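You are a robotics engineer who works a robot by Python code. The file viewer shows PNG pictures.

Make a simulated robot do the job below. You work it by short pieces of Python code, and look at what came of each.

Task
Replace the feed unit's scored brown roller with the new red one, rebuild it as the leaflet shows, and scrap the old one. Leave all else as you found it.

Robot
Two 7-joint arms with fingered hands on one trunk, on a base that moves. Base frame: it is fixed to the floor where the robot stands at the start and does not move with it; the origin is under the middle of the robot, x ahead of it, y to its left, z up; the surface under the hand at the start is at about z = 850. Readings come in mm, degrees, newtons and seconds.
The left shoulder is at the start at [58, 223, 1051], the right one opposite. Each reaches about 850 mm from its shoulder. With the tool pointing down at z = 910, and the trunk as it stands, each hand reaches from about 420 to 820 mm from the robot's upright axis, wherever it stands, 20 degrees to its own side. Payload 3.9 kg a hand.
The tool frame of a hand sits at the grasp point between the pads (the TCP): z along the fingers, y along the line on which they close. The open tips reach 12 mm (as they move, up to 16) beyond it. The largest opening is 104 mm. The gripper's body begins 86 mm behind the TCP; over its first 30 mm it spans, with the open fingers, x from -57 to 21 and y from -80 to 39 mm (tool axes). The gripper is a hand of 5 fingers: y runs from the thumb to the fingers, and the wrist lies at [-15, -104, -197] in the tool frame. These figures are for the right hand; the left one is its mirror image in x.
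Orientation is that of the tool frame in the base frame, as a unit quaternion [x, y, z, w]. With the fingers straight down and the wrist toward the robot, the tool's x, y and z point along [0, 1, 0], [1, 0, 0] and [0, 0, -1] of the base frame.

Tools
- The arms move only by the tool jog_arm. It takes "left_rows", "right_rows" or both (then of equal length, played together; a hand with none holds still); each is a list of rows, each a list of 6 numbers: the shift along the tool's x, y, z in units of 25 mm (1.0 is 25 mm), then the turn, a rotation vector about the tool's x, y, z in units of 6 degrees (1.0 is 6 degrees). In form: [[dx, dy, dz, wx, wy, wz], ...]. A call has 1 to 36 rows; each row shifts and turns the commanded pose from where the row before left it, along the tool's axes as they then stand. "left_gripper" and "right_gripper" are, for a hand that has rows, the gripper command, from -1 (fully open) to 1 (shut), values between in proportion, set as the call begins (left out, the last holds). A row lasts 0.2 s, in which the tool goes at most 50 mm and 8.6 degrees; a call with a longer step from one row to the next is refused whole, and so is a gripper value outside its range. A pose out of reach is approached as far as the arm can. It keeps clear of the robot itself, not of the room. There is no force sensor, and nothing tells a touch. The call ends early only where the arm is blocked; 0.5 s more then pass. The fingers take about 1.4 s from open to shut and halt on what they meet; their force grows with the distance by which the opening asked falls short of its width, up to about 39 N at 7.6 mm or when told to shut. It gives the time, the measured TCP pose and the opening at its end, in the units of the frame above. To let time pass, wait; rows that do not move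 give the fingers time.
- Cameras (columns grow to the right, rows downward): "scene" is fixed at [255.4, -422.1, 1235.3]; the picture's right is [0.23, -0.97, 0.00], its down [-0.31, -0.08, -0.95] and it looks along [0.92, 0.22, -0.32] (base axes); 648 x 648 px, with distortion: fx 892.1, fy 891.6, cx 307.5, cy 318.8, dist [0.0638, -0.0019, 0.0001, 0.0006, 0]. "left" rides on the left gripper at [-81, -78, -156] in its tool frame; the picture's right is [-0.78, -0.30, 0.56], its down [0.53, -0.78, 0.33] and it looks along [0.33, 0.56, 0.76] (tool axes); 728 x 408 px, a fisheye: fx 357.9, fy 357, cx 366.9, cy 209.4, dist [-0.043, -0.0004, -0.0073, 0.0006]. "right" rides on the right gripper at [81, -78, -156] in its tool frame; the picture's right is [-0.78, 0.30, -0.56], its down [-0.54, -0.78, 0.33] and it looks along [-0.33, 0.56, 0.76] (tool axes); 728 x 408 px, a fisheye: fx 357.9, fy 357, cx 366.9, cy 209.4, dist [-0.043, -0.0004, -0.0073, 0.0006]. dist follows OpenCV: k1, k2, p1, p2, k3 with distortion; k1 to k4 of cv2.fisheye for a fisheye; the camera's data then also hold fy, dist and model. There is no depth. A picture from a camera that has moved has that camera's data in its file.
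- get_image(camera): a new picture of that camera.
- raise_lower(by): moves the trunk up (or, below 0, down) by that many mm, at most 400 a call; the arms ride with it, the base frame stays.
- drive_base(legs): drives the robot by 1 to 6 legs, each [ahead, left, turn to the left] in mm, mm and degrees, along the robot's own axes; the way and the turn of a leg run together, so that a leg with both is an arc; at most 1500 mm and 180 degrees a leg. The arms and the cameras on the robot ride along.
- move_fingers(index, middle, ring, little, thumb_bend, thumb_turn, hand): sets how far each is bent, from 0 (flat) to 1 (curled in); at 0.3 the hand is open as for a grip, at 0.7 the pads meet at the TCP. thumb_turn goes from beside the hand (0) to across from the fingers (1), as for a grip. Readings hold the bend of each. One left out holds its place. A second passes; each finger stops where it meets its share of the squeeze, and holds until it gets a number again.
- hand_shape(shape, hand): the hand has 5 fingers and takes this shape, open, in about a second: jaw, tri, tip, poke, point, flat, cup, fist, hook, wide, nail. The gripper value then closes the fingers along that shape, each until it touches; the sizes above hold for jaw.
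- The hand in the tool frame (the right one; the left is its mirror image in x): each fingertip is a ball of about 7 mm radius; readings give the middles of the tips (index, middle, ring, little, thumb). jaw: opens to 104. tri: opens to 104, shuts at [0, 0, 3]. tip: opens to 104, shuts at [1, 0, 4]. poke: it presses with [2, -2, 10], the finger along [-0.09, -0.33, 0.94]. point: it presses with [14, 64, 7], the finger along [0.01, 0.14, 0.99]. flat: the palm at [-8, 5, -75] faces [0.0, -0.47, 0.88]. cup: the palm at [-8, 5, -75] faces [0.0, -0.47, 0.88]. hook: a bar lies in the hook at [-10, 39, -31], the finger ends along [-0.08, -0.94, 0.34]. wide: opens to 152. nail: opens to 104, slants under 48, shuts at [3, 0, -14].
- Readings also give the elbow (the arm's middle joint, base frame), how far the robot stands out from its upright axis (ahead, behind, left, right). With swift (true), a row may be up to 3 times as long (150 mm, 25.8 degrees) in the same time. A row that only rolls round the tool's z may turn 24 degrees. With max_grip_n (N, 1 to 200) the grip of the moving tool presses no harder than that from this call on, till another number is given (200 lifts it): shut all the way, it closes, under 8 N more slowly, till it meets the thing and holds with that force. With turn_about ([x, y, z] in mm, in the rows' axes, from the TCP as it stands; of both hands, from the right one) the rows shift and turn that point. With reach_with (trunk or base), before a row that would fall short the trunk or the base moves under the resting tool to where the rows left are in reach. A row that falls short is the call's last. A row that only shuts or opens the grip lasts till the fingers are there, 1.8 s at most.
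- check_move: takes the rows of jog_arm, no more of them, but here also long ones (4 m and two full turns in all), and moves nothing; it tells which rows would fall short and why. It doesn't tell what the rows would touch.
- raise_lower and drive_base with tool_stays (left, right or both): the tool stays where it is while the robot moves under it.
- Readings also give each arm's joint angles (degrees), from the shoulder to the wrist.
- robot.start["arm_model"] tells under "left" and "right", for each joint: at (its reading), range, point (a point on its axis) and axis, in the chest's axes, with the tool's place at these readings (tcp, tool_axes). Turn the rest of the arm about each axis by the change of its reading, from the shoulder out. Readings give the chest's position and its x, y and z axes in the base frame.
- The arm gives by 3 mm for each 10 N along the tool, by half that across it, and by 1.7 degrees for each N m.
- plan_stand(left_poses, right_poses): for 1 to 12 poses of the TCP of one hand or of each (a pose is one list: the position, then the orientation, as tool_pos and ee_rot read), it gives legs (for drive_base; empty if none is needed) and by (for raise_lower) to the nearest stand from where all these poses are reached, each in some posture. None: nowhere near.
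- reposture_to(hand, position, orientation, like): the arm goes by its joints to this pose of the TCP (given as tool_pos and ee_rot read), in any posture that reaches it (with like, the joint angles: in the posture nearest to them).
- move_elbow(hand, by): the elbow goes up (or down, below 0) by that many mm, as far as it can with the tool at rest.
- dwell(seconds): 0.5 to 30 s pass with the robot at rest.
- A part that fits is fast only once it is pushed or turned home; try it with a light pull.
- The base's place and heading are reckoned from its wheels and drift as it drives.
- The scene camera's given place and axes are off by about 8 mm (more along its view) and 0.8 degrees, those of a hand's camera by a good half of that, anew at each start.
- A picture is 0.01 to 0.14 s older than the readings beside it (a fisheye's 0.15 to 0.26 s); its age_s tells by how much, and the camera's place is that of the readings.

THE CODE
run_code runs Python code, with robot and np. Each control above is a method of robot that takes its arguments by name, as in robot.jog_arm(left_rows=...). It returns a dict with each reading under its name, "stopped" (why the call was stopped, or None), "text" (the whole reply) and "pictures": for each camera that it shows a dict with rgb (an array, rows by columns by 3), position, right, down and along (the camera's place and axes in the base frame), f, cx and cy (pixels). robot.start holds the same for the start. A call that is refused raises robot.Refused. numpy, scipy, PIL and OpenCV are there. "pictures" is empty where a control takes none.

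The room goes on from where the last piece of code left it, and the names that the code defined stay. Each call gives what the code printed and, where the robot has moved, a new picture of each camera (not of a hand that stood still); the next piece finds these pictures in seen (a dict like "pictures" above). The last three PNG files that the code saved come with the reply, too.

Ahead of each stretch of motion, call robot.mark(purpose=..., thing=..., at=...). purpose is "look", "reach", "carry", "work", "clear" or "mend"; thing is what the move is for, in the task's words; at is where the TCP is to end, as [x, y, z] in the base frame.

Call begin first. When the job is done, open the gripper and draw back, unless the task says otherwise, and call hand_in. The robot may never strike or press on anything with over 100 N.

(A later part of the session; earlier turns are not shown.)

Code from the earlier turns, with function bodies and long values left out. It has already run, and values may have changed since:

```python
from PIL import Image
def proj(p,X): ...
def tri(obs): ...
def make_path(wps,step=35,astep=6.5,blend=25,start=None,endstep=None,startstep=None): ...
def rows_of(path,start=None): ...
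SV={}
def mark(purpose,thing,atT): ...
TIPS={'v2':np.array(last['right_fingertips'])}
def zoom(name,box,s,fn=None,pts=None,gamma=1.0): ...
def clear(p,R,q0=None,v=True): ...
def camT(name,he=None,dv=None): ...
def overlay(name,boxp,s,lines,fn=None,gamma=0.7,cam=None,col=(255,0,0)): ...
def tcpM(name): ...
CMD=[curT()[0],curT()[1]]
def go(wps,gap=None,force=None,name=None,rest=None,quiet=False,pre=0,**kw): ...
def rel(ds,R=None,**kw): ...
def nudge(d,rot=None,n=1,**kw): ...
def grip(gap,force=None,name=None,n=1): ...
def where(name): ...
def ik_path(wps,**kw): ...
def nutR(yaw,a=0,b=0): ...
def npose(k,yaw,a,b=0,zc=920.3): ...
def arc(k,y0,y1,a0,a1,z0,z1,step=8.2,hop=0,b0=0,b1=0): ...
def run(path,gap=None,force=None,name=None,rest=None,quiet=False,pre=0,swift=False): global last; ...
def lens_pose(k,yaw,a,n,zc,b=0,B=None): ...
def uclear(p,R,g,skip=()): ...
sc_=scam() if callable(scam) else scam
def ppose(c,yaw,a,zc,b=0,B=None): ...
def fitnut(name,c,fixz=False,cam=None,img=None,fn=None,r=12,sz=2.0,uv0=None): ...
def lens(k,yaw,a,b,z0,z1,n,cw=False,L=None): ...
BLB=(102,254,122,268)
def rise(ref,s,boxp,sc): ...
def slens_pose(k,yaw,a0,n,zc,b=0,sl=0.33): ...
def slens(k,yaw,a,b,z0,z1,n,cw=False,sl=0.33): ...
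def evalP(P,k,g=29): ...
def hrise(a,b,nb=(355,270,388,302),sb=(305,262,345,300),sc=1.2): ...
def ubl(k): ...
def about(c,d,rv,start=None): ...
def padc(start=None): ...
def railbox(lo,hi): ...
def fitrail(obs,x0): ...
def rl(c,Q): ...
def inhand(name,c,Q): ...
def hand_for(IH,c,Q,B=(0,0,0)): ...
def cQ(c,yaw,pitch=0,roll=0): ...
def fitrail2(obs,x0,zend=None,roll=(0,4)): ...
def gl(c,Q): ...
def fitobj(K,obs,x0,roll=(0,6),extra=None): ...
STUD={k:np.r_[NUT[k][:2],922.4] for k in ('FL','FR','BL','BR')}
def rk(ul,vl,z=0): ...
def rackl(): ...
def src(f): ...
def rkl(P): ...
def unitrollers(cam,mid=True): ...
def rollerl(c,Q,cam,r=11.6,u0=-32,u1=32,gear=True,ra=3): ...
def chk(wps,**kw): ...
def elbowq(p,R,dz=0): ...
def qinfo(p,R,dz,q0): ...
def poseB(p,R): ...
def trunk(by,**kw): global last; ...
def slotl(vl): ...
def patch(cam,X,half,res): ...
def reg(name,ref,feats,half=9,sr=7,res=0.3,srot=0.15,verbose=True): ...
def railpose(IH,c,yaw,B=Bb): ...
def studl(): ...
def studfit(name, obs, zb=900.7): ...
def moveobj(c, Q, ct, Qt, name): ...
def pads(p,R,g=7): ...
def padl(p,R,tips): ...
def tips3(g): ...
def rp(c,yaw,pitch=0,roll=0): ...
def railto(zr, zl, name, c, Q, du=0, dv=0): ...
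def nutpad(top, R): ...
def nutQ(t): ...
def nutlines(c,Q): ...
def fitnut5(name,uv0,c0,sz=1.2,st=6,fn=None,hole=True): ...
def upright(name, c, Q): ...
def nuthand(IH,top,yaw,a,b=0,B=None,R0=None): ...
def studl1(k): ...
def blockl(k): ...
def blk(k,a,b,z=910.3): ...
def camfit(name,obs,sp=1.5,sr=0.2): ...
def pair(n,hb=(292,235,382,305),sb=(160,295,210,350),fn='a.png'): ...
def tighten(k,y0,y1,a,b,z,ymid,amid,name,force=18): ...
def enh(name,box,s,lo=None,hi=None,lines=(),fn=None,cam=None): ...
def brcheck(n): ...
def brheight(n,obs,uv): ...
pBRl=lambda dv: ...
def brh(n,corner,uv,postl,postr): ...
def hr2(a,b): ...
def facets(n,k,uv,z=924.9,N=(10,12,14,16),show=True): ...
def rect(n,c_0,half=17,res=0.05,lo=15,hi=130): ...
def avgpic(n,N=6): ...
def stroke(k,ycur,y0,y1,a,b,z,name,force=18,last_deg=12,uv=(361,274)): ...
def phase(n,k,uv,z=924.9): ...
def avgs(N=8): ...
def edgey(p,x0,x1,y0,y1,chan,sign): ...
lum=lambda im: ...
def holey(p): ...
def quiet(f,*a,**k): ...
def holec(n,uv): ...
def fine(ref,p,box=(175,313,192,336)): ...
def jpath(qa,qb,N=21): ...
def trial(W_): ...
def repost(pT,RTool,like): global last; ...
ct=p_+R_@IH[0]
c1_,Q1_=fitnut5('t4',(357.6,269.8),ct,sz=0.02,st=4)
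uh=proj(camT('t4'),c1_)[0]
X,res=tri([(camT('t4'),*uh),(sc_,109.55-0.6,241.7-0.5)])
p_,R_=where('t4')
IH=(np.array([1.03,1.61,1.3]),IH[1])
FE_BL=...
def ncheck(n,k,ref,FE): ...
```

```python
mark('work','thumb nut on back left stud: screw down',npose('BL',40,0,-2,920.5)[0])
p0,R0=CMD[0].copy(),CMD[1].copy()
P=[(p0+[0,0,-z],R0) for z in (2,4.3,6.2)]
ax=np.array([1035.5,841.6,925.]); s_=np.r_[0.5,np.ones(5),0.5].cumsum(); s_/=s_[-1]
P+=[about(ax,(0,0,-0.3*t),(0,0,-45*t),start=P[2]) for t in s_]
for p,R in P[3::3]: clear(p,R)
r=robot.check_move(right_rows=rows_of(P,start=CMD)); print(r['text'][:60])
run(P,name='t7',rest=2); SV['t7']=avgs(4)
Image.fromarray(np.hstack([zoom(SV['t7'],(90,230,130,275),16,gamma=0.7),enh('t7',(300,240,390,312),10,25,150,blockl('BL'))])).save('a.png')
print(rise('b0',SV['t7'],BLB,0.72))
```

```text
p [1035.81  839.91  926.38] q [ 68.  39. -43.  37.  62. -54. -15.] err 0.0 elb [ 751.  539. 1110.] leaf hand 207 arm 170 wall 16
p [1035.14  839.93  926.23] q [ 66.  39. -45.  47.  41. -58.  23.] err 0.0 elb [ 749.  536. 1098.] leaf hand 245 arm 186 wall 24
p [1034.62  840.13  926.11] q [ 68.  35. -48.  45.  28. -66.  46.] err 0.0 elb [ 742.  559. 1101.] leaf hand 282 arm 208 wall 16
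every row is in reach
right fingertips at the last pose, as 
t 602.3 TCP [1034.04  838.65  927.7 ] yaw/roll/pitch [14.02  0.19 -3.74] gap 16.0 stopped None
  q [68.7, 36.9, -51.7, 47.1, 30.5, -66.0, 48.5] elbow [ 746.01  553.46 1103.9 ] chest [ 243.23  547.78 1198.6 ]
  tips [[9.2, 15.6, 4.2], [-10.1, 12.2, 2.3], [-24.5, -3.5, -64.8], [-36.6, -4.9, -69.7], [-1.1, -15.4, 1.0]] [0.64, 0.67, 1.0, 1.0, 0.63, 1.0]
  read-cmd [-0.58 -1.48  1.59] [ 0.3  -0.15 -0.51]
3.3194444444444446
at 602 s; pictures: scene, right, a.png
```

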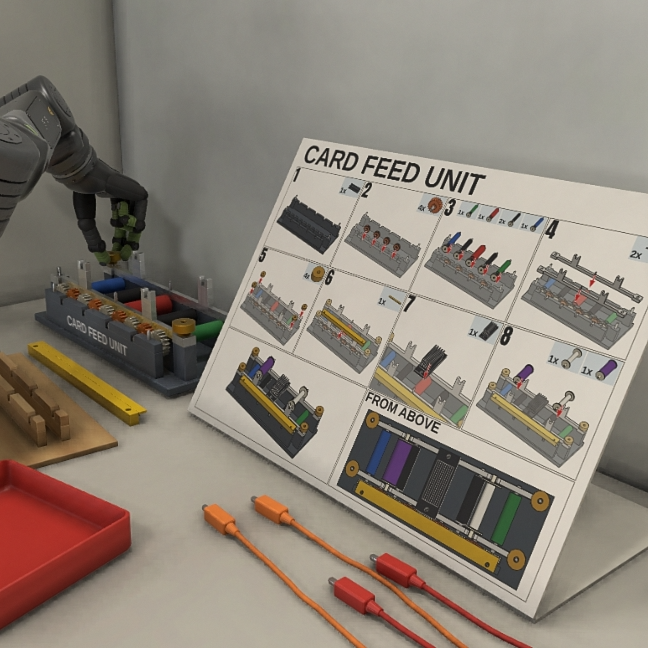

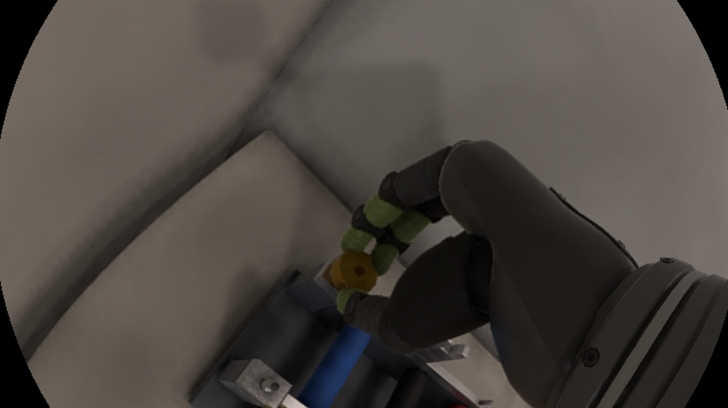

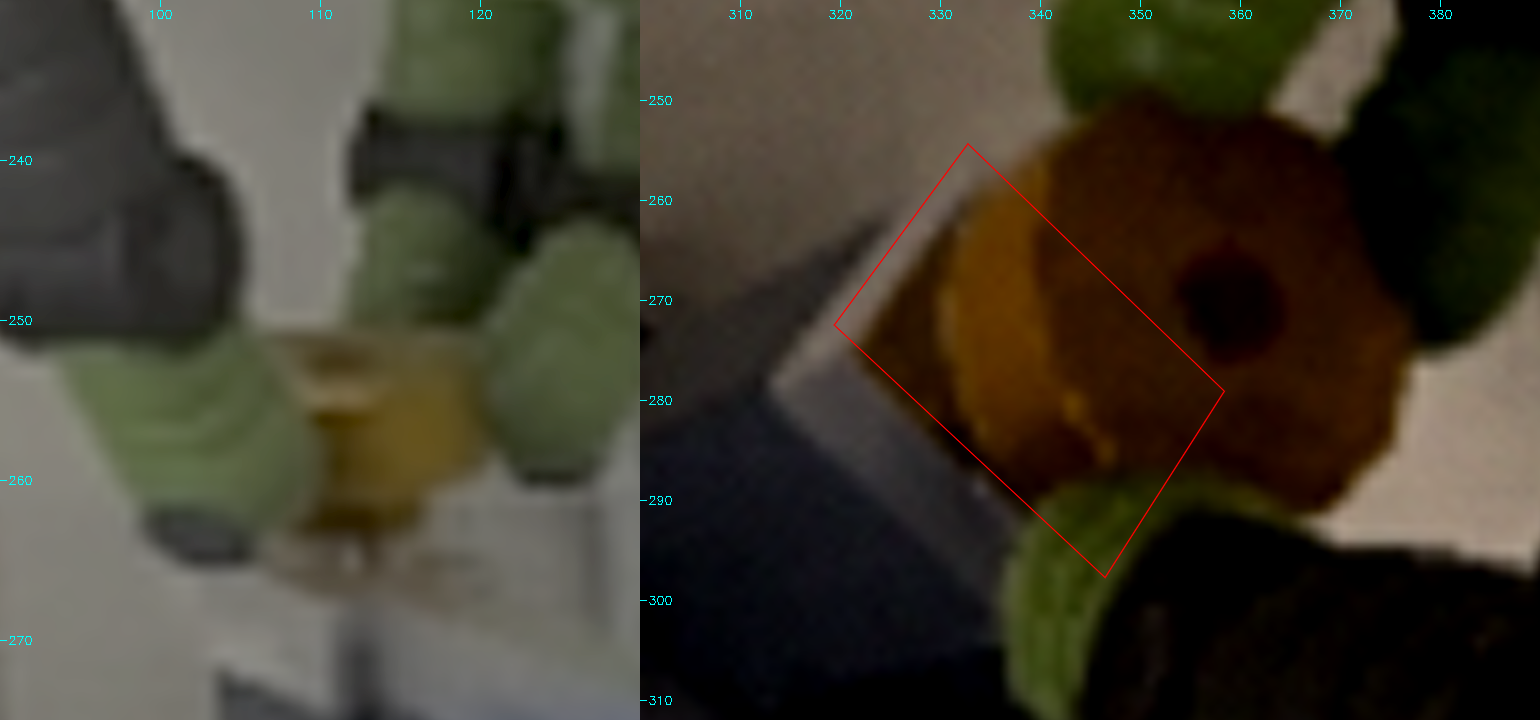

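```python
BN=np.array([-0.4,0.1,1.6])
grip(29,n=1)
P=lens('BL',40,0,-2,923.5,922.4,3,cw=True)[2:]
pre=[lens_pose('BL',y,0,(0,yy),923.4,b_) for y,yy,b_ in ((20,1,-3.3),(28,1.5,-2.8),(36,4,-2.3))]
P=pre+P
r=robot.check_move(right_rows=rows_of(P,start=CMD)); print(r['text'][:60])
run(P,name='t8',rest=2); print(rise('b0',SV['t8'],BLB,0.72))
Image.fromarray(np.hstack([zoom(SV['t8'],(90,230,130,275),16,gamma=0.7),enh('t8',(310,240,410,320),9,25,150,blockl('BL'))])).save('a.png')
```

```text
t 603.9 TCP [1034.86  840.44  926.3 ] yaw/roll/pitch [14.28  0.2  -3.74] gap 30.1 stopped None
  q [68.8, 36.7, -51.7, 46.8, 30.6, -65.8, 48.3] elbow [ 747.19  554.04 1105.3 ] chest [ 245.09  548.1  1198.2 ]
  tips [[7.8, 21.1, 4.5], [-8.5, 20.1, 3.4], [-25.4, -6.1, -58.3], [-37.2, -8.4, -64.1], [0.5, -23.2, 2.9]] [0.59, 0.59, 0.97, 0.98, 0.58, 1.0]
  read-cmd [0.24 0.31 0.19] [ 0.29 -0.15 -0.26]
every row is in reach
right fingertips at the last pose, as 
t 611.4 TCP [1027.81  856.5   926.3 ] yaw/roll/pitch [39.5   1.27 -1.68] gap 29.4 stopped None
  q [68.4, 37.7, -47.5, 42.8, 48.2, -56.3, 14.4] elbow [ 748.33  547.16 1109.4 ] chest [ 244.17  548.19 1200.9 ]
  tips [[9.9, 20.8, 4.2], [-7.8, 20.7, 2.9], [-25.2, -7.2, -55.0], [-35.7, -9.0, -61.7], [0.7, -22.0, 2.6]] [0.59, 0.59, 0.95, 0.96, 0.58, 1.0]
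  read-cmd [ 1.7   0.84 -0.08] [ 0.   -0.13 -0.03]
1.7916666666666667
at 611 s; pictures: scene, right, a.png
```

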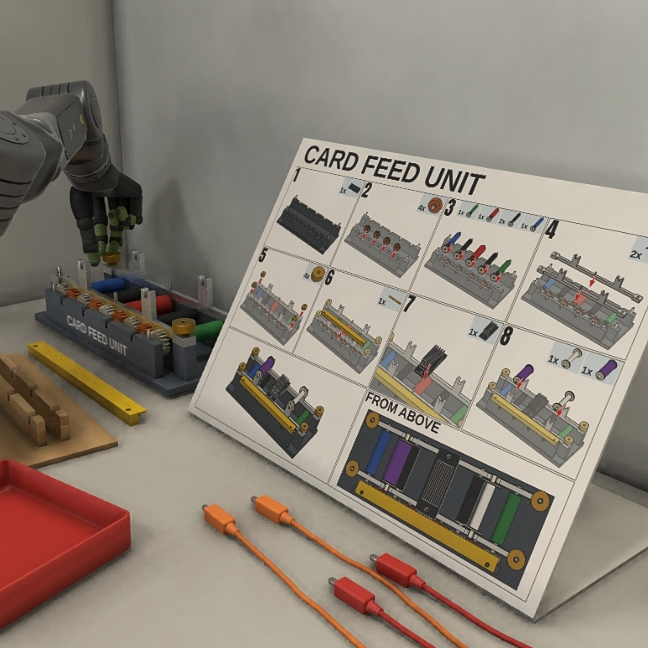

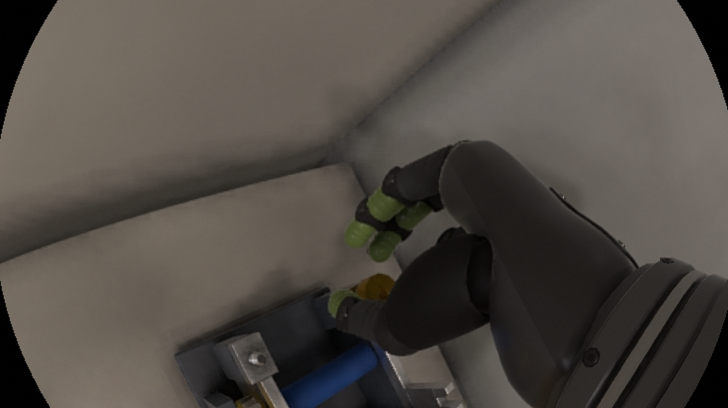

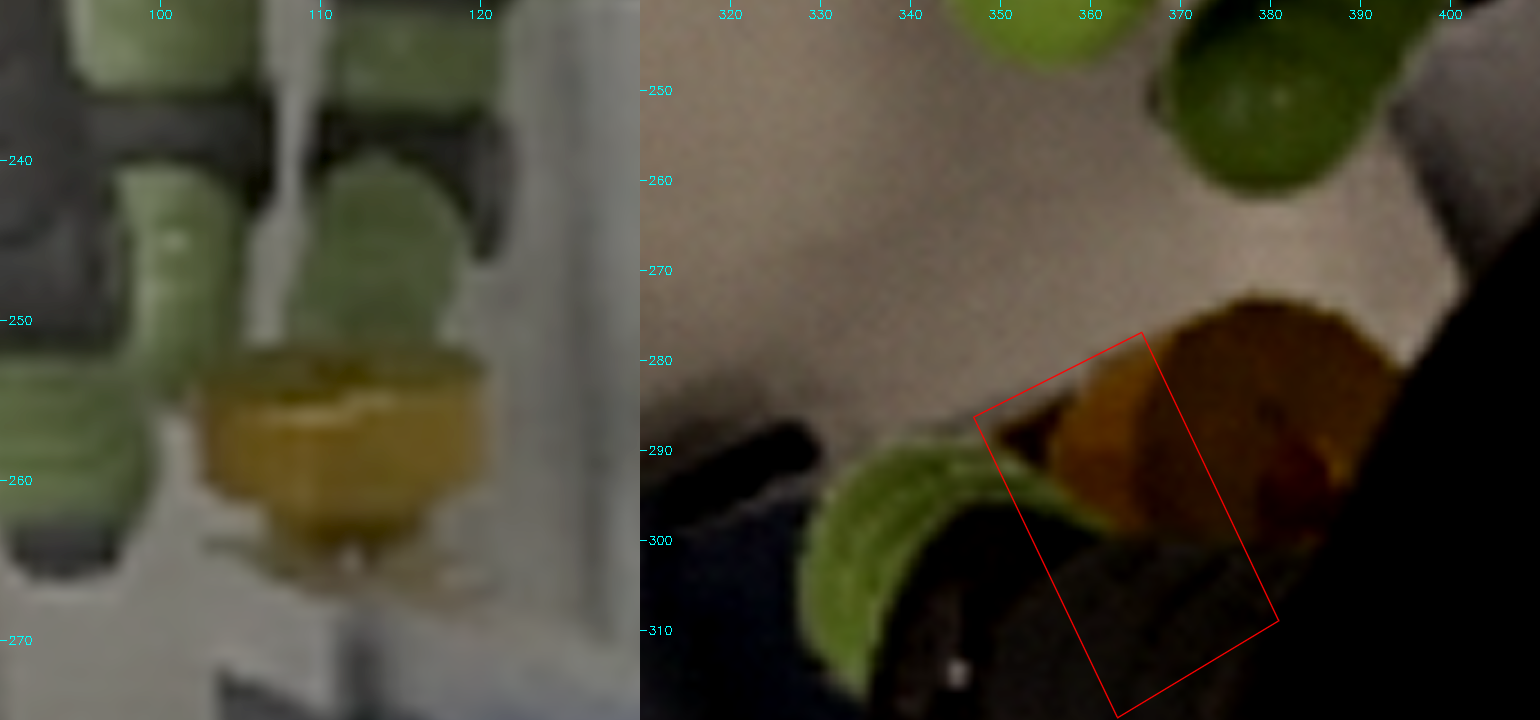

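```python
BN=np.array([0.0,0.2,0.8])
run(lens('BL',40,0,-2,922.2,921.1,3,cw=True),name='t9',rest=2); print(rise('b0',SV['t9'],BLB,0.72))
Image.fromarray(np.hstack([zoom(SV[n],(95,235,130,275),16,gamma=0.7) for n in ('t8','t9','b0')])).save('a.png')
```

```text
t 618.5 TCP [1026.65  856.06  927.9 ] yaw/roll/pitch [39.59  1.28 -1.68] gap 28.8 stopped None
  q [69.1, 38.6, -50.2, 43.7, 49.9, -56.1, 15.6] elbow [ 748.33  544.72 1110.4 ] chest [ 244.86  548.07 1198.8 ]
  tips [[8.0, 20.6, 3.9], [-10.0, 21.7, 2.9], [-25.2, -7.2, -55.0], [-35.7, -9.0, -61.7], [1.1, -21.7, 3.0]] [0.59, 0.59, 0.95, 0.96, 0.59, 1.0]
  read-cmd [0.95 0.5  2.02] [ 0.   -0.14  0.05]
0.5416666666666667
at 619 s; pictures: scene, a.png
```

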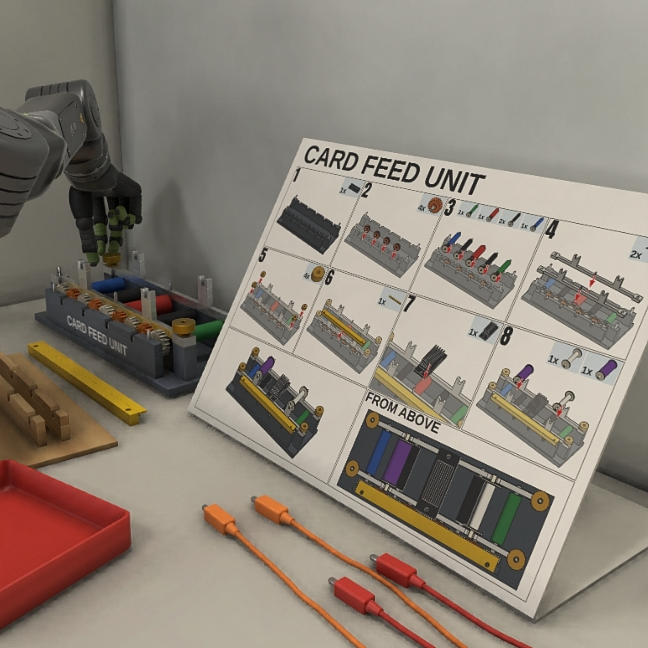

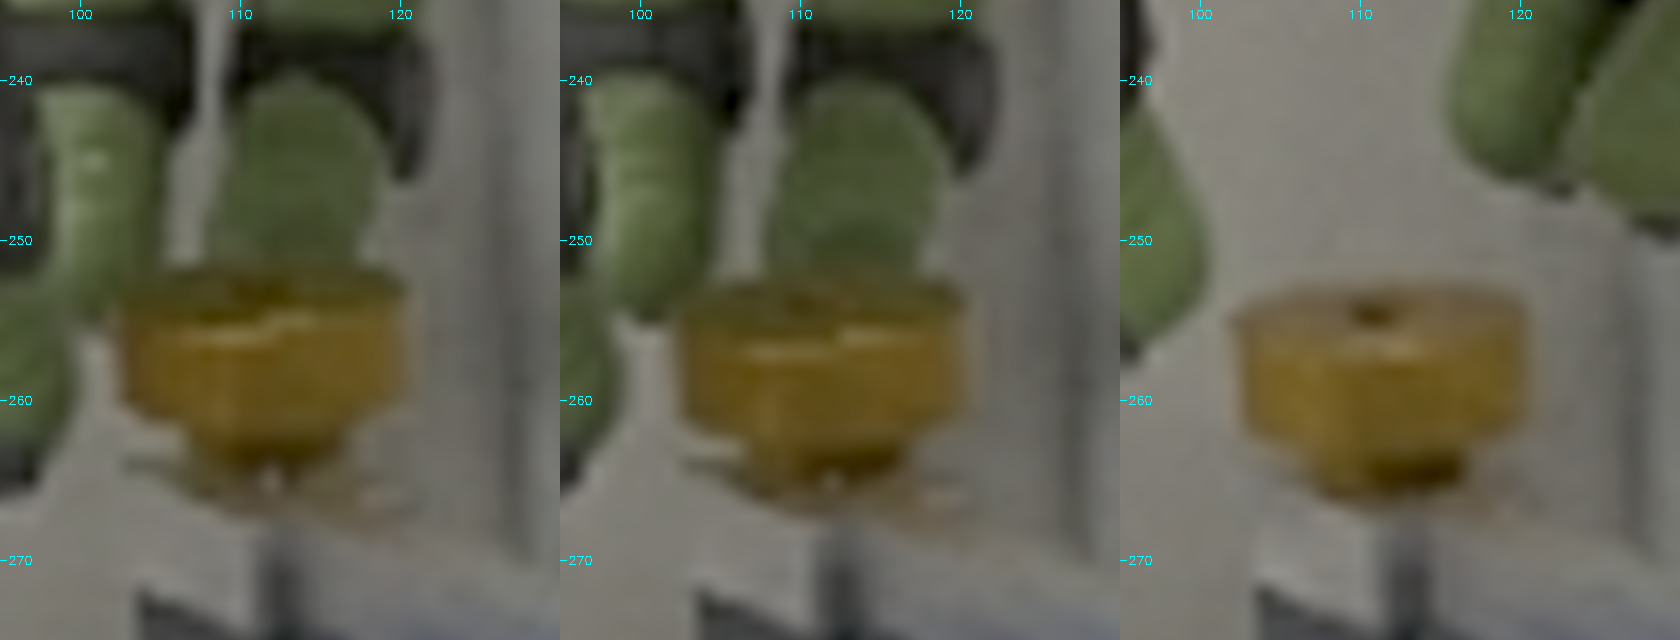

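```python
run(lens('BL',40,0,-2,920.9,920.4,2,cw=True),name='t10',rest=2); SV['t10']=avgs(6); print(rise('b0',SV['t10'],BLB,0.72))
Image.fromarray(np.hstack([zoom(SV[n],(95,235,130,275),16,gamma=0.7) for n in ('t9','t10','b0')])).save('a.png')
```

```text
t 623.6 TCP [1025.52  856.97  926.4 ] yaw/roll/pitch [39.59  1.28 -1.68] gap 29.9 stopped None
  q [69.0, 38.7, -50.7, 44.0, 50.1, -55.9, 15.9] elbow [ 752.76  543.43 1110.6 ] chest [ 244.83  548.29 1199.  ]
  tips [[7.5, 21.8, 3.9], [-10.0, 21.7, 2.9], [-25.2, -7.2, -55.0], [-35.7, -9.0, -61.7], [1.1, -21.7, 3.0]] [0.59, 0.59, 0.95, 0.96, 0.59, 1.0]
  read-cmd [-0.18  1.42  1.22] [ 0.   -0.14  0.05]
-0.09722222222222224
at 624 s; pictures: scene, a.png
```

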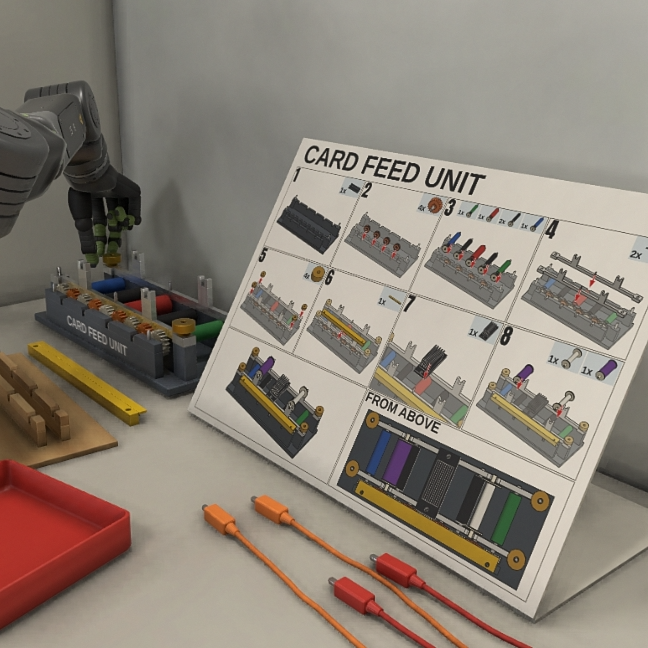

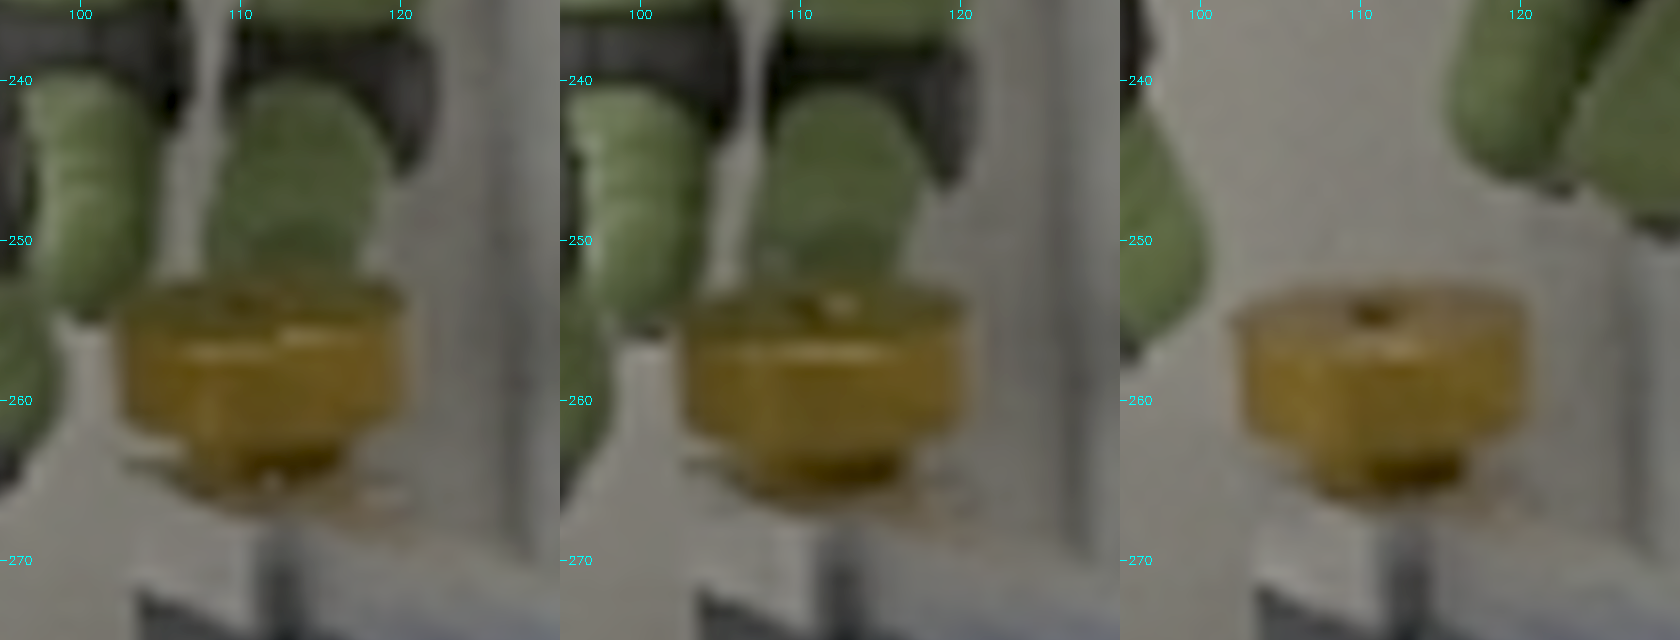

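```python
tighten('BL',62,7,0,-2,920.6,40,0,'t11')
mark('clear','thumb nut on back left stud',CMD[0]+[0,0,40])
grip(33,n=1,name='t12'); SV['t12']=avgs(8); avgpic('t12')
phase('t11a','BL',(358,272)); phase('t12','BL',None)
def fine2(ref,p,box,sc): return np.round(fine(ref,p,box)*0.89/sc,2)
print(rise('b0',SV['t12'],BLB,0.72),fine2('b0',SV['t12'],(105,250,119,268),0.72),fine2('b0',SV['t10'],(105,250,119,268),0.72),fine2('b0',SV['t9'],(105,250,119,268),0.72))
Image.fromarray(np.hstack([zoom(SV[n],(95,235,130,275),16,gamma=0.7) for n in ('t10','t12','b0')])).save('a.png')
```

```text
closed 19.8 [[8.7, 16.1, 2.5], [-10.3, 13.7, 1.9], [0.4, -15.0, 2.4]] [ 1.2  -2.43 -0.08] [-0.1   0.13 -0.25]
turned 18.7 [[7.6, 16.2, 3.2], [-10.3, 13.7, 1.9], [-1.1, -15.6, 1.1]] [ 0.02 -1.11 -0.28] [-0.15 -0.06  0.1 ] twist 0.34
t 630.5 TCP [1035.49  840.76  927.5 ] yaw/roll/pitch [ 6.65  0.14 -2.2 ] gap 32.2 stopped None
  q [72.0, 34.2, -55.6, 41.7, 30.9, -68.2, 55.2] elbow [ 744.92  573.19 1115.7 ] chest [ 245.18  549.02 1199.4 ]
  tips [[7.8, 24.4, 4.4], [-9.2, 23.1, 3.0], [-25.4, -8.3, -57.1], [-35.7, -7.9, -64.2], [0.2, -24.5, 2.7]] [0.57, 0.58, 0.96, 0.98, 0.58, 1.0]
  read-cmd [ 1.14 -0.45  2.42] [-0.09 -0.21  0.1 ]
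t11a hand yaw 61 vertex phase 0.3 amp 0.19 res 0.16 [(128, 216), (308, 356)]
t12 hand yaw 7 vertex phase 14.8 amp 0.13 res 0.16 [(0, 34), (70, 119), (141, 215), (250, 358)]
0.16666666666666666 [0.25 0.19 0.28] [-0.09 -1.69  0.93] [ 0.47 -1.1   1.53]
at 631 s; pictures: scene, right, b.png, a.png
```

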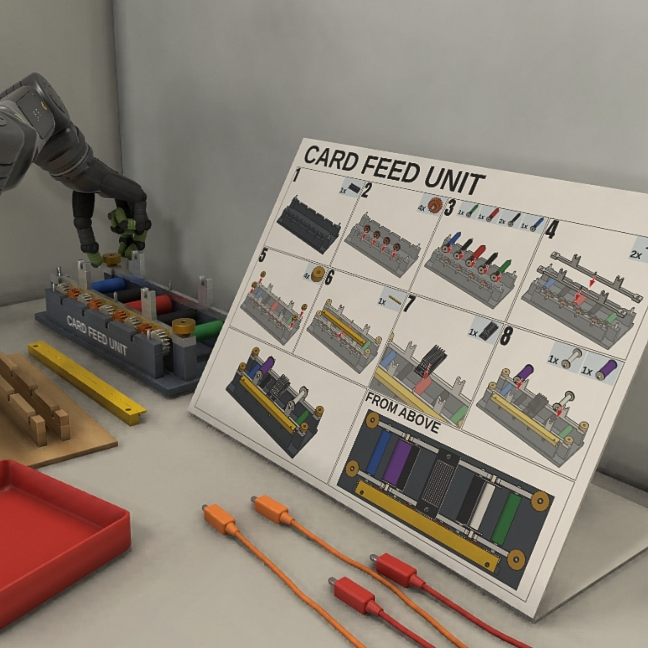

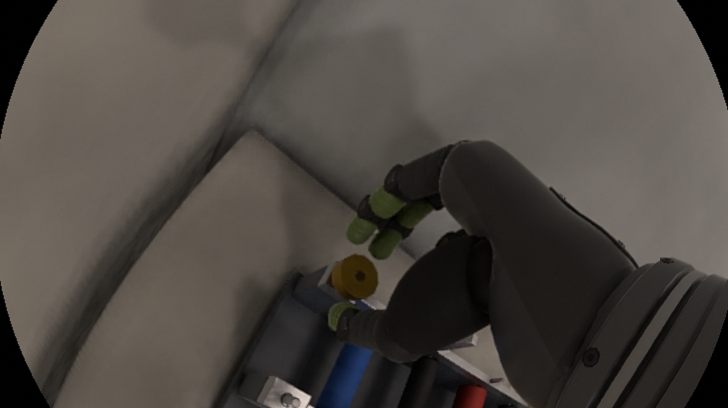

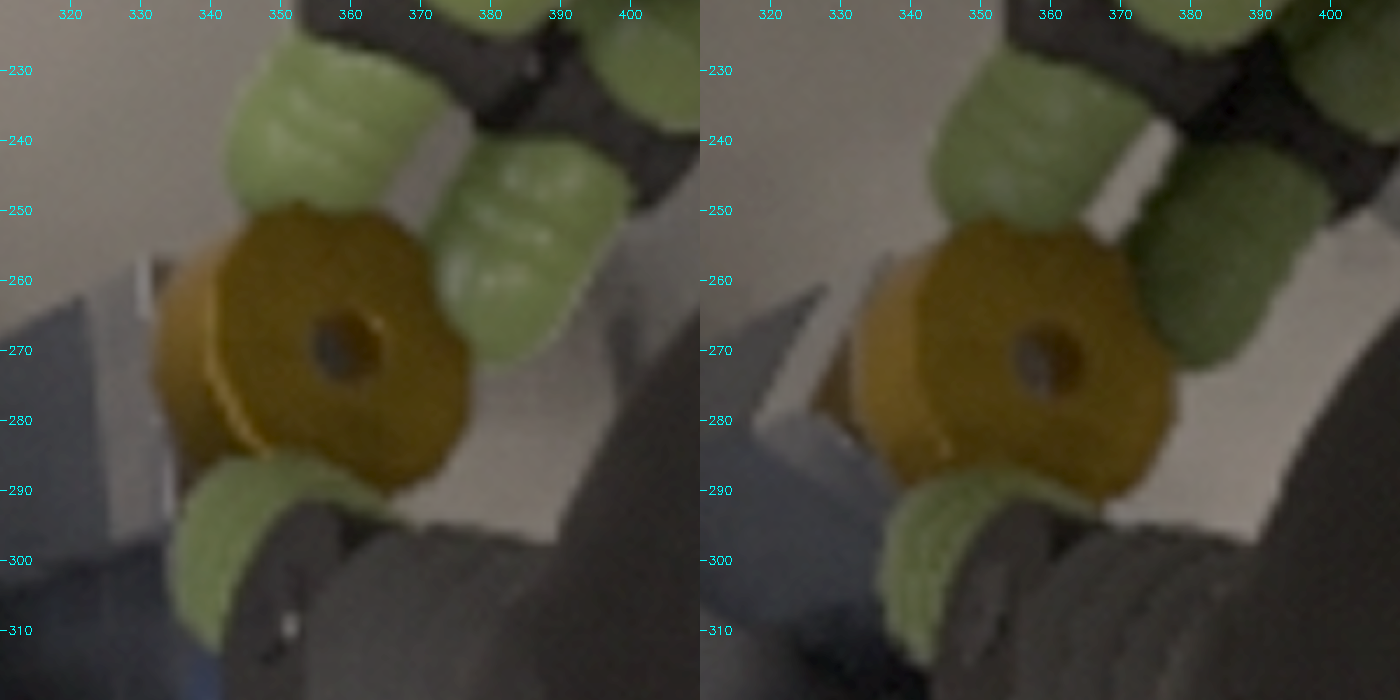

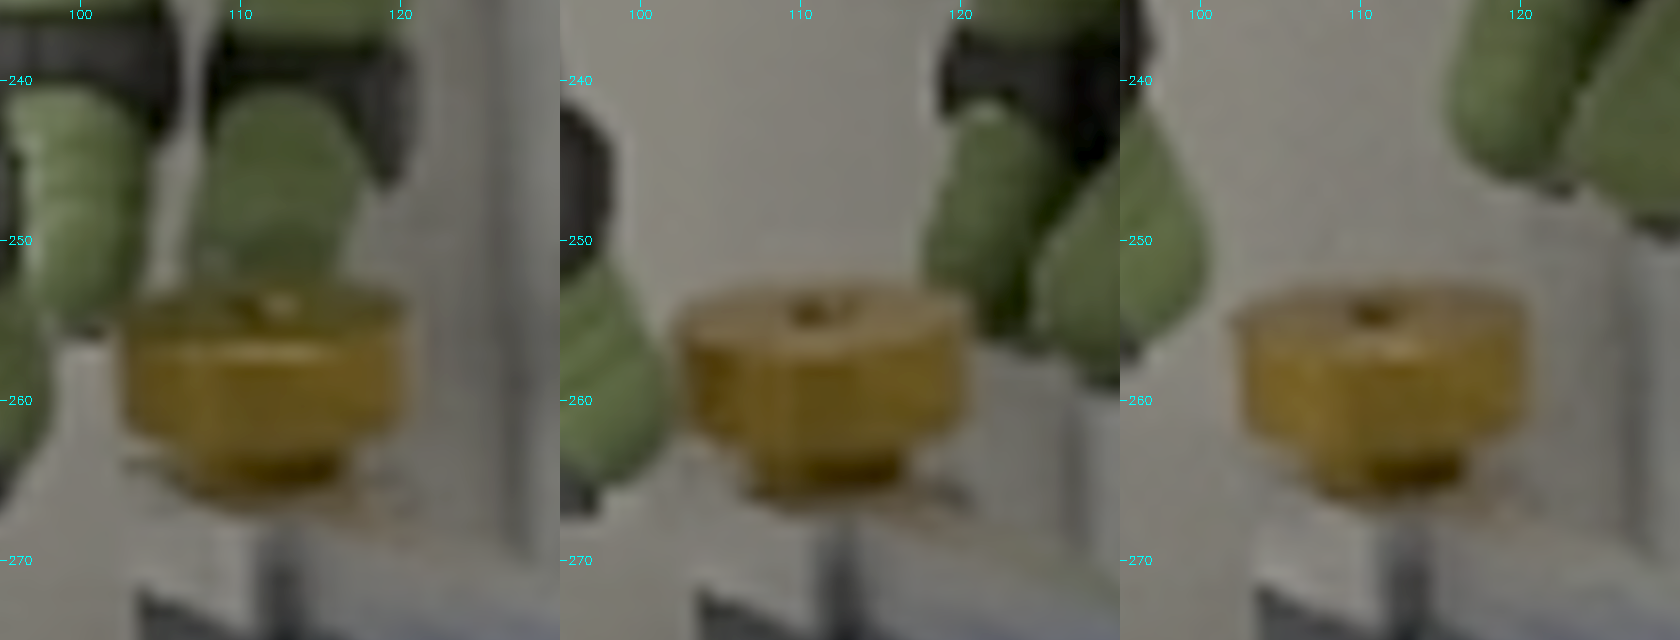

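```python
mark('work','thumb nut on back left stud: tighten',npose('BL',7,0,-2,920.4)[0])
run(arc('BL',7,64,0,0,920.5,920.6,b0=-2,b1=-2),quiet=True)
run([],gap=10,force=18,rest=1,quiet=True)
run(arc('BL',64,7,0,0,920.6,920.3,b0=-2,b1=-2),name='t13',rest=1,quiet=True); print(TIPS['t13'][[0,1,4]].tolist())
mark('clear','thumb nut on back left stud',CMD[0]+[0,0,40])
grip(33,n=1,name='t14'); SV['t14']=avgs(8); avgpic('t14'); phase('t14','BL',None)
print(fine2('b0',SV['t14'],(105,250,119,268),0.72),fine2('t12',SV['t14'],(105,250,119,268),0.72))
Image.fromarray(np.hstack([zoom(SV[n],(95,235,130,275),16,gamma=0.7) for n in ('t12','t14','b0')])).save('a.png')
```

```text
[[8.8, 14.2, 3.2], [-8.6, 14.4, 3.4], [-2.6, -16.8, 2.1]]
t 638.5 TCP [1035.04  842.28  924.8 ] yaw/roll/pitch [ 6.49  0.19 -2.1 ] gap 33.5 stopped None
  q [72.0, 34.2, -56.1, 41.5, 31.1, -68.0, 55.4] elbow [ 746.08  569.61 1119.7 ] chest [ 244.19  549.55 1199.2 ]
  tips [[9.2, 23.2, 4.1], [-7.8, 23.2, 4.1], [-25.0, -6.3, -57.1], [-35.2, -8.3, -63.1], [-1.0, -24.2, 3.8]] [0.57, 0.58, 0.96, 0.97, 0.57, 1.0]
  read-cmd [ 0.7   1.07 -0.28] [-0.04 -0.11 -0.06]
t14 hand yaw 6 vertex phase 26.7 amp 0.16 res 0.11 [(0, 34), (70, 126), (138, 202), (250, 358)]
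[0.3  0.12 0.41] [ 0.05 -0.06  0.11]
at 638 s; pictures: scene, a.png
```

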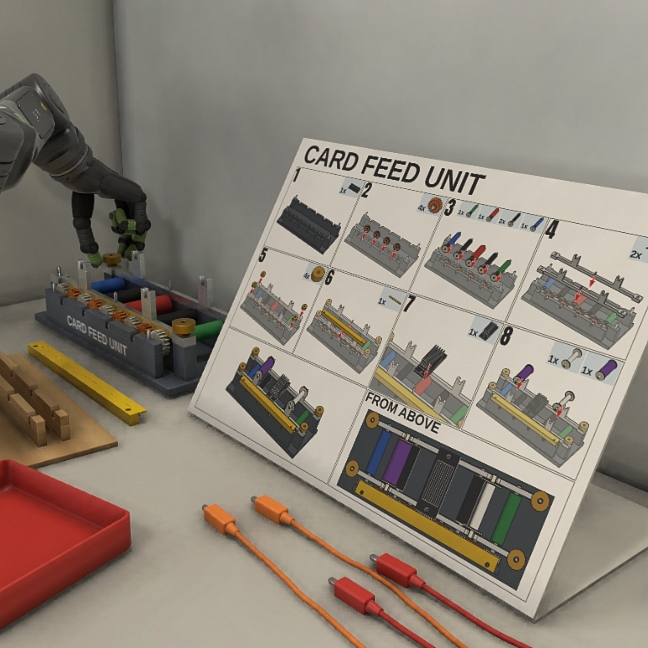

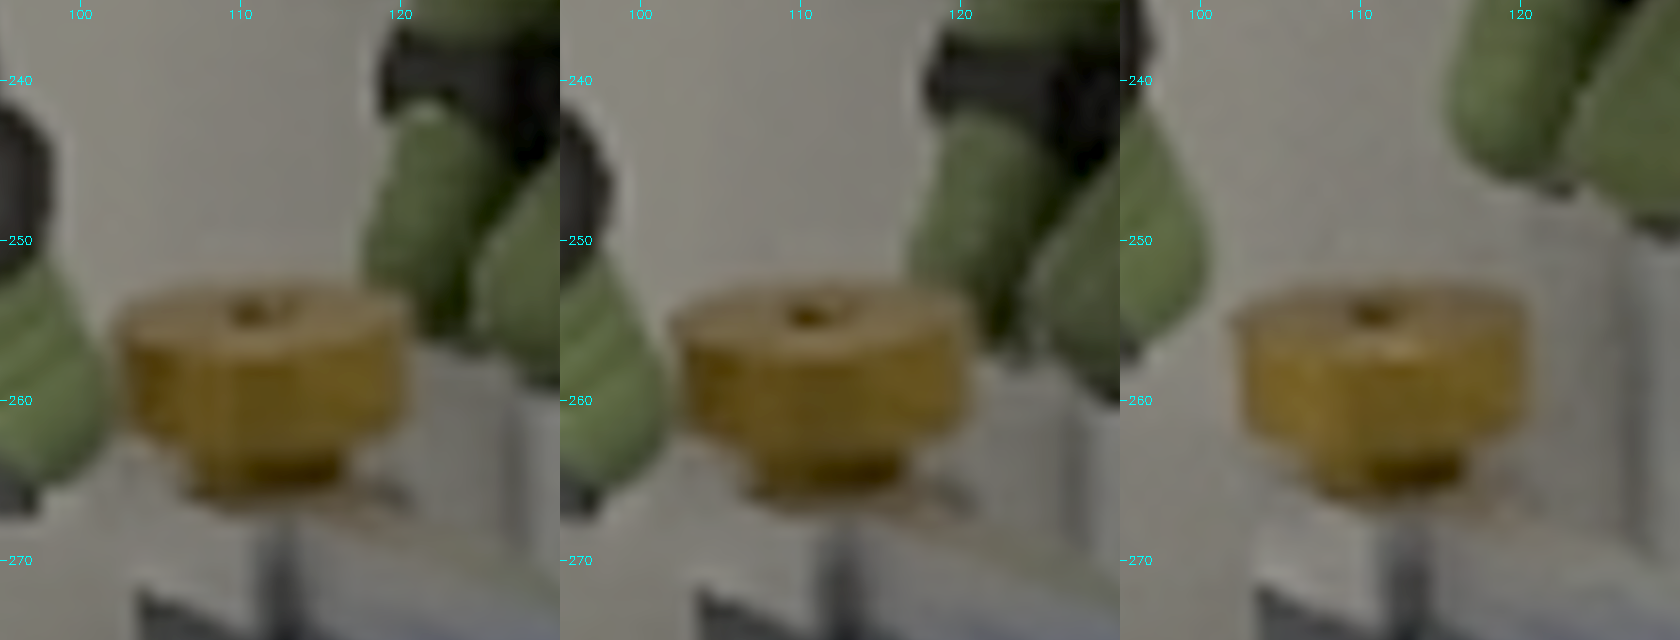

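```python
cN=np.array([797.7,845.9,863.3]); BN=np.array([0.3,-0.3,1.0])
ph,Rh=ppose(cN,68,0,860+19)
mark('reach','thumb nut (for front left stud)',ph-[0,0,20])
p0=CMD[0].copy()
W=[(p0+[0,3,42],None),(np.array([860,848,962.]),nutR(52,0)),(ph+[0,0,30],Rh),(ph,Rh)]
ik_path(W); r=chk(W)
print(min(uclear(p,R,33)[0] for p,R in make_path(W,start=CMD)[1:]))
for y in (88,55,10):
    p,R=npose('FL',y,0,2,920.5); clear(p,R); print(uclear(p+BN,R,29)[:2])
go(W,name='u0',rest=4)
c=fitnut('u0',cN,fixz=True,fn='a.png'); p_,R_=tcpM('u0'); print(nutpad(c,R_)-p_)
```

```text
14 rows; leaflet 187 wall 15 ikerr 0.0 end q [ 53.  54. -57.  96.  53. -58.  27.] elbow [ 753.  441. 1077.]
14 every row is in reach
right fingertips at the last pose, as now bent (base frame): [[1153.0, 258.0, 881.0], [1162.0, 243.0, 881.0], [1147.0, 213.0, 942.0], [1151.0, 203.0, 948.0], [1118.0, 225.0, 882.0]]
29.2
p [959.22 841.99 925.12] q [ 66.  38. -35.  42.  72. -72. -44.] err 0.0 elb [ 748.  540. 1099.] leaf hand 218 arm 177 wall 38
(np.float64(11.4), 'studFL')
p [959.01 842.06 925.12] q [ 63.  46. -50.  62.  59. -62.   8.] err 0.0 elb [ 757.  496. 1099.] leaf hand 247 arm 178 wall 43
(np.float64(10.4), 'studFL')
p [958.84 842.33 925.12] q [ 66.  40. -56.  64.  34. -80.  62.] err 0.0 elb [ 750.  533. 1099.] leaf hand 296 arm 204 wall 5
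(np.float64(11.1), 'studFL')
t 642.8 TCP [798.12 845.62 885.4 ] yaw/roll/pitch [67.51  0.02 -0.23] gap 33.5 stopped None
  q [52.5, 53.9, -57.2, 96.6, 52.4, -58.4, 27.0] elbow [ 753.85  442.25 1078.  ] chest [ 244.54  547.48 1200.1 ]
  tips [[9.2, 23.2, 4.1], [-7.8, 23.2, 4.1], [-24.2, -7.0, -54.9], [-37.3, -7.0, -61.7], [-1.0, -24.2, 3.8]] [0.57, 0.58, 0.95, 0.96, 0.57, 1.0]
  read-cmd [ 0.95 -0.02  1.8 ] [ 0.02 -0.23 -0.04]
u0 nut top at [799.06 847.26 863.3 ] n 68 mad 0.07
[  1.04   1.91 -21.2 ]
at 643 s; pictures: scene, right, a.png
```

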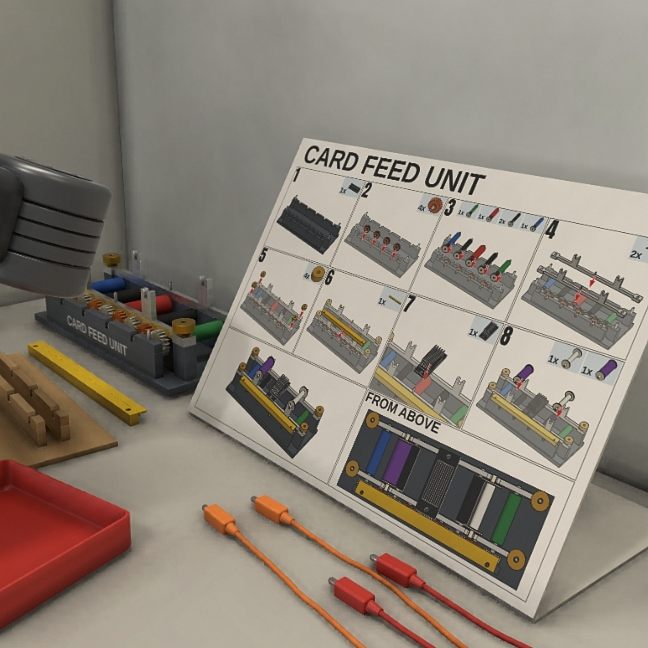

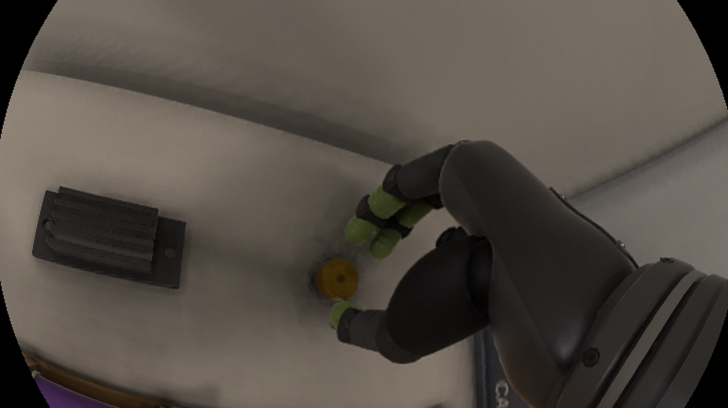

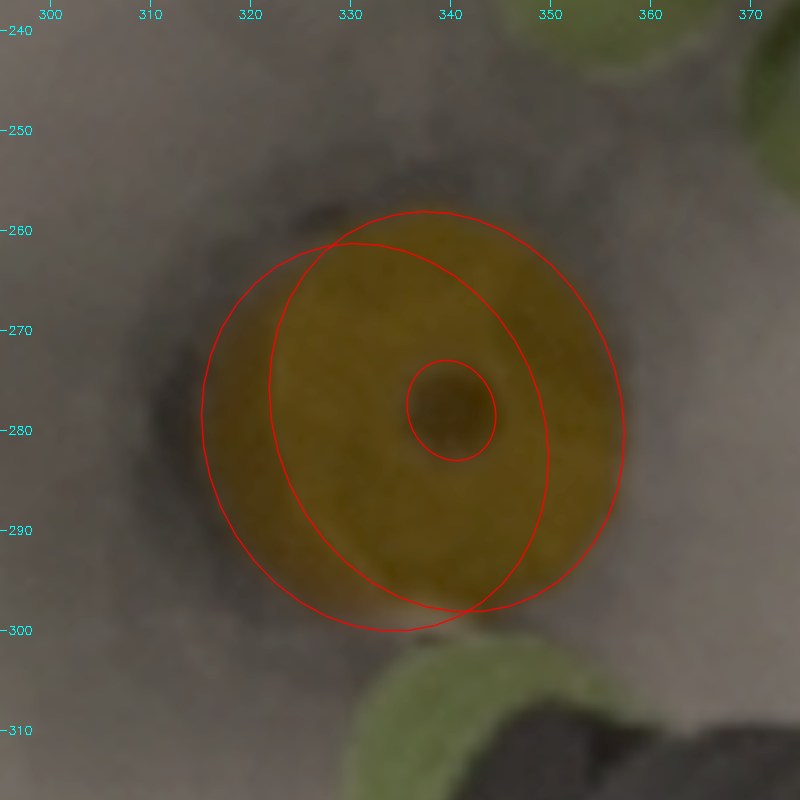

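```python
rel([(0.1,1.9,-9),(0.1,1.9,-20.8)],step=12,rest=2)
grip(12,18,name='u1'); avgpic('u1')
p_,R_=tcpM('u1')
c1_,Q1_=fitnut5('u1',(358,271),np.array([799,847,863.3]),sz=0.02,st=2,fn='a.png')
IH=upright('u1',c1_,Q1_); print(IH)
c5,Q5=fitnut5('u1',(358,271),c1_,sz=30,st=3); print(R_.T@(c5-p_))
```

```text
t 644.1 TCP [796.98 847.27 864.6 ] yaw/roll/pitch [67.51  0.02 -0.23] gap 33.5 stopped None
  q [50.8, 52.8, -57.8, 94.6, 50.8, -56.1, 26.9] elbow [ 750.26  443.89 1072.2 ] chest [ 244.49  547.56 1200.1 ]
  tips [[9.2, 23.2, 4.1], [-7.8, 23.2, 4.1], [-24.2, -7.0, -54.9], [-37.3, -7.0, -61.7], [-1.0, -24.2, 3.8]] [0.57, 0.58, 0.95, 0.96, 0.57, 1.0]
  read-cmd [-0.3  -0.28  1.8 ] [ 0.02 -0.23 -0.04]
t 645.5 TCP [797.25 847.22 864.2 ] yaw/roll/pitch [67.51  0.15 -0.33] gap 17.7 stopped None
  q [50.8, 52.8, -57.8, 94.6, 50.8, -56.0, 26.9] elbow [ 750.26  443.89 1072.2 ] chest [ 244.4  547.5 1200.1]
  tips [[8.3, 15.7, 3.9], [-8.7, 16.6, 3.4], [-25.8, -7.0, -61.7], [-36.0, -8.5, -66.2], [0.1, -16.3, 2.2]] [0.64, 0.64, 0.99, 0.99, 0.63, 1.0]
  read-cmd [-0.02 -0.33  1.4 ] [ 0.15 -0.33 -0.04]
u1 nut top [798.66 848.12 863.3 ] tilt about u,v [-2.9  1.8] n 53 mad 0.15 hole 0.97
(array([-0.95,  1.37,  0.91]), array([-0.01,  0.06, -1.  ]))
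u1 nut top [799.51 848.52 861.93] tilt about u,v [-2.6  0.9] n 53 mad 0.12 hole 0.96
[-1.58  2.06  2.29]
at 645 s; pictures: scene, right, a.png
```

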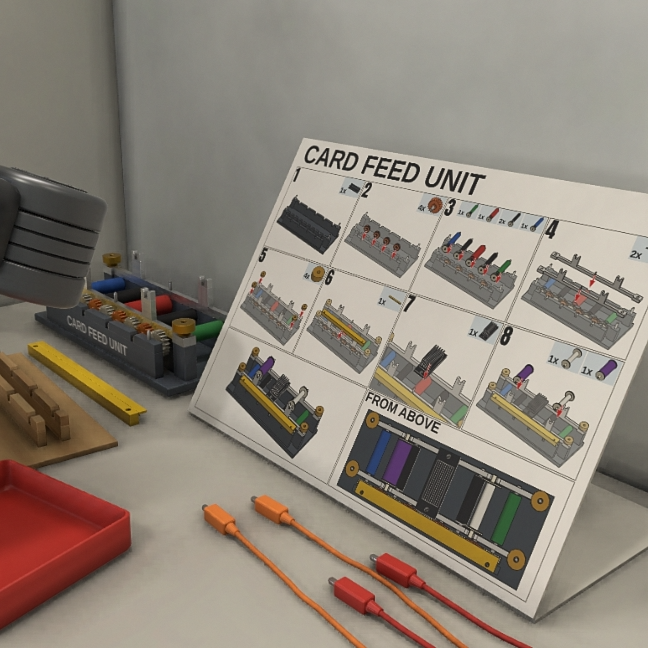

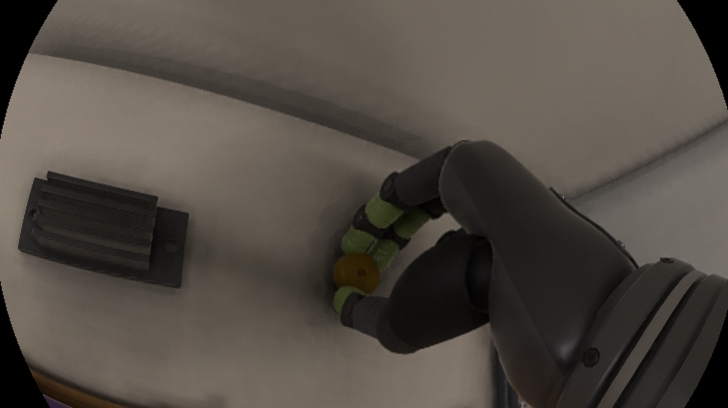

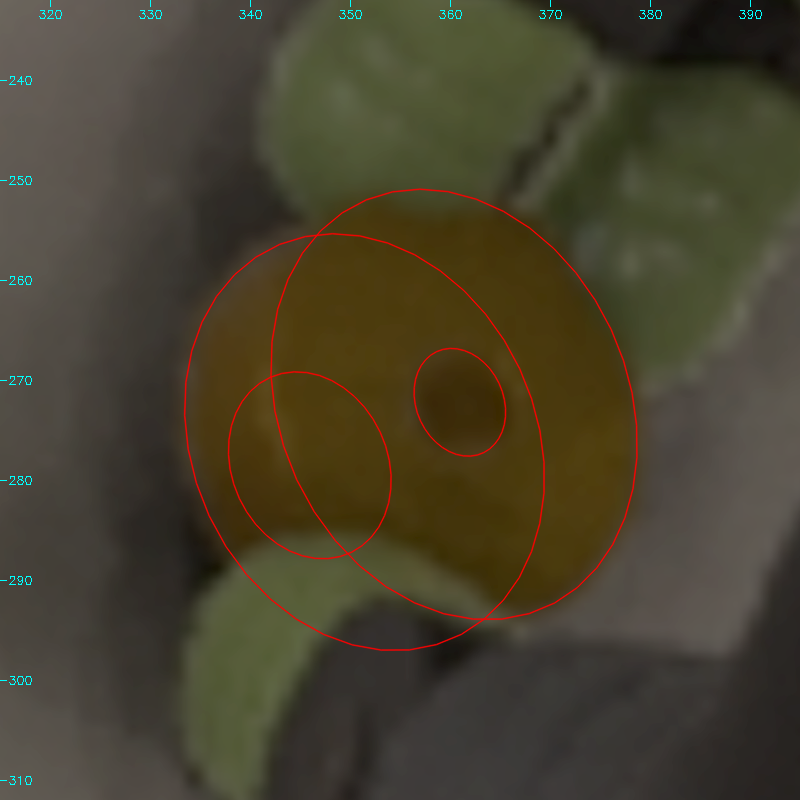

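```python
IH=(np.array([-1.1,1.55,1.3]),np.array([-0.005,0.025,-1.0])/np.linalg.norm([-0.005,0.025,-1.0]))
BN=np.array([0.0,0.0,1.4])
top=np.r_[STUD['FL'][:2],941.5]
pB,RB_=nuthand(IH,top,72,0,B=BN)
mark('carry','thumb nut to front left stud',pB-[0,0,14])
p0=CMD[0].copy()
W=[(p0+[5,0,55],None),(np.array([880,844,958.]),RB_),(pB+[0,0,20],RB_),(pB,RB_)]
print(min(uclear(p,R,18)[0] for p,R in make_path(W,start=CMD)))
go(W,name='u2',rest=5); avgpic('u2'); SV['u2']=avgs()
p_,R_=where('u2'); ct=p_+R_@IH[0]; print(ct)
enh('u2',(295,240,390,315),12,25,170,nutlines(ct,np.eye(3))+studl()+blockl('FL'),'a.png')
a=overlay(SV['u2'],(35,240,85,290),16,nutlines(ct,np.eye(3))+studl()+blockl('FL'),cam=sc_)
Image.fromarray(np.hstack([a,zoom(SV['u2'],(35,240,85,290),16,gamma=0.7)])).save('b.png')
```

```text
10.8
t 648.4 TCP [958.8  840.06 942.9 ] yaw/roll/pitch [71.25  1.36 -0.62] gap 17.3 stopped None
  q [65.0, 48.8, -51.0, 59.8, 75.2, -59.2, -15.1] elbow [ 761.79  486.44 1111.3 ] chest [ 245.08  548.46 1200.1 ]
  tips [[8.7, 15.0, 3.1], [-10.0, 15.2, 3.7], [-24.9, -3.4, -65.3], [-36.9, -6.7, -70.7], [-1.4, -14.9, 2.1]] [0.65, 0.64, 1.0, 1.0, 0.63, 1.0]
  read-cmd [ 0.81 -0.88  1.54] [ 0.1   0.11 -0.29]
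u2 true [958.8  840.06 942.9 ] [71.25  1.36 -0.62] true-cmd [ 0.81 -0.88  1.54] [ 0.1   0.11 -0.29]
[960.36 841.2  941.64]
at 648 s; pictures: scene, right, a.png, b.png
```

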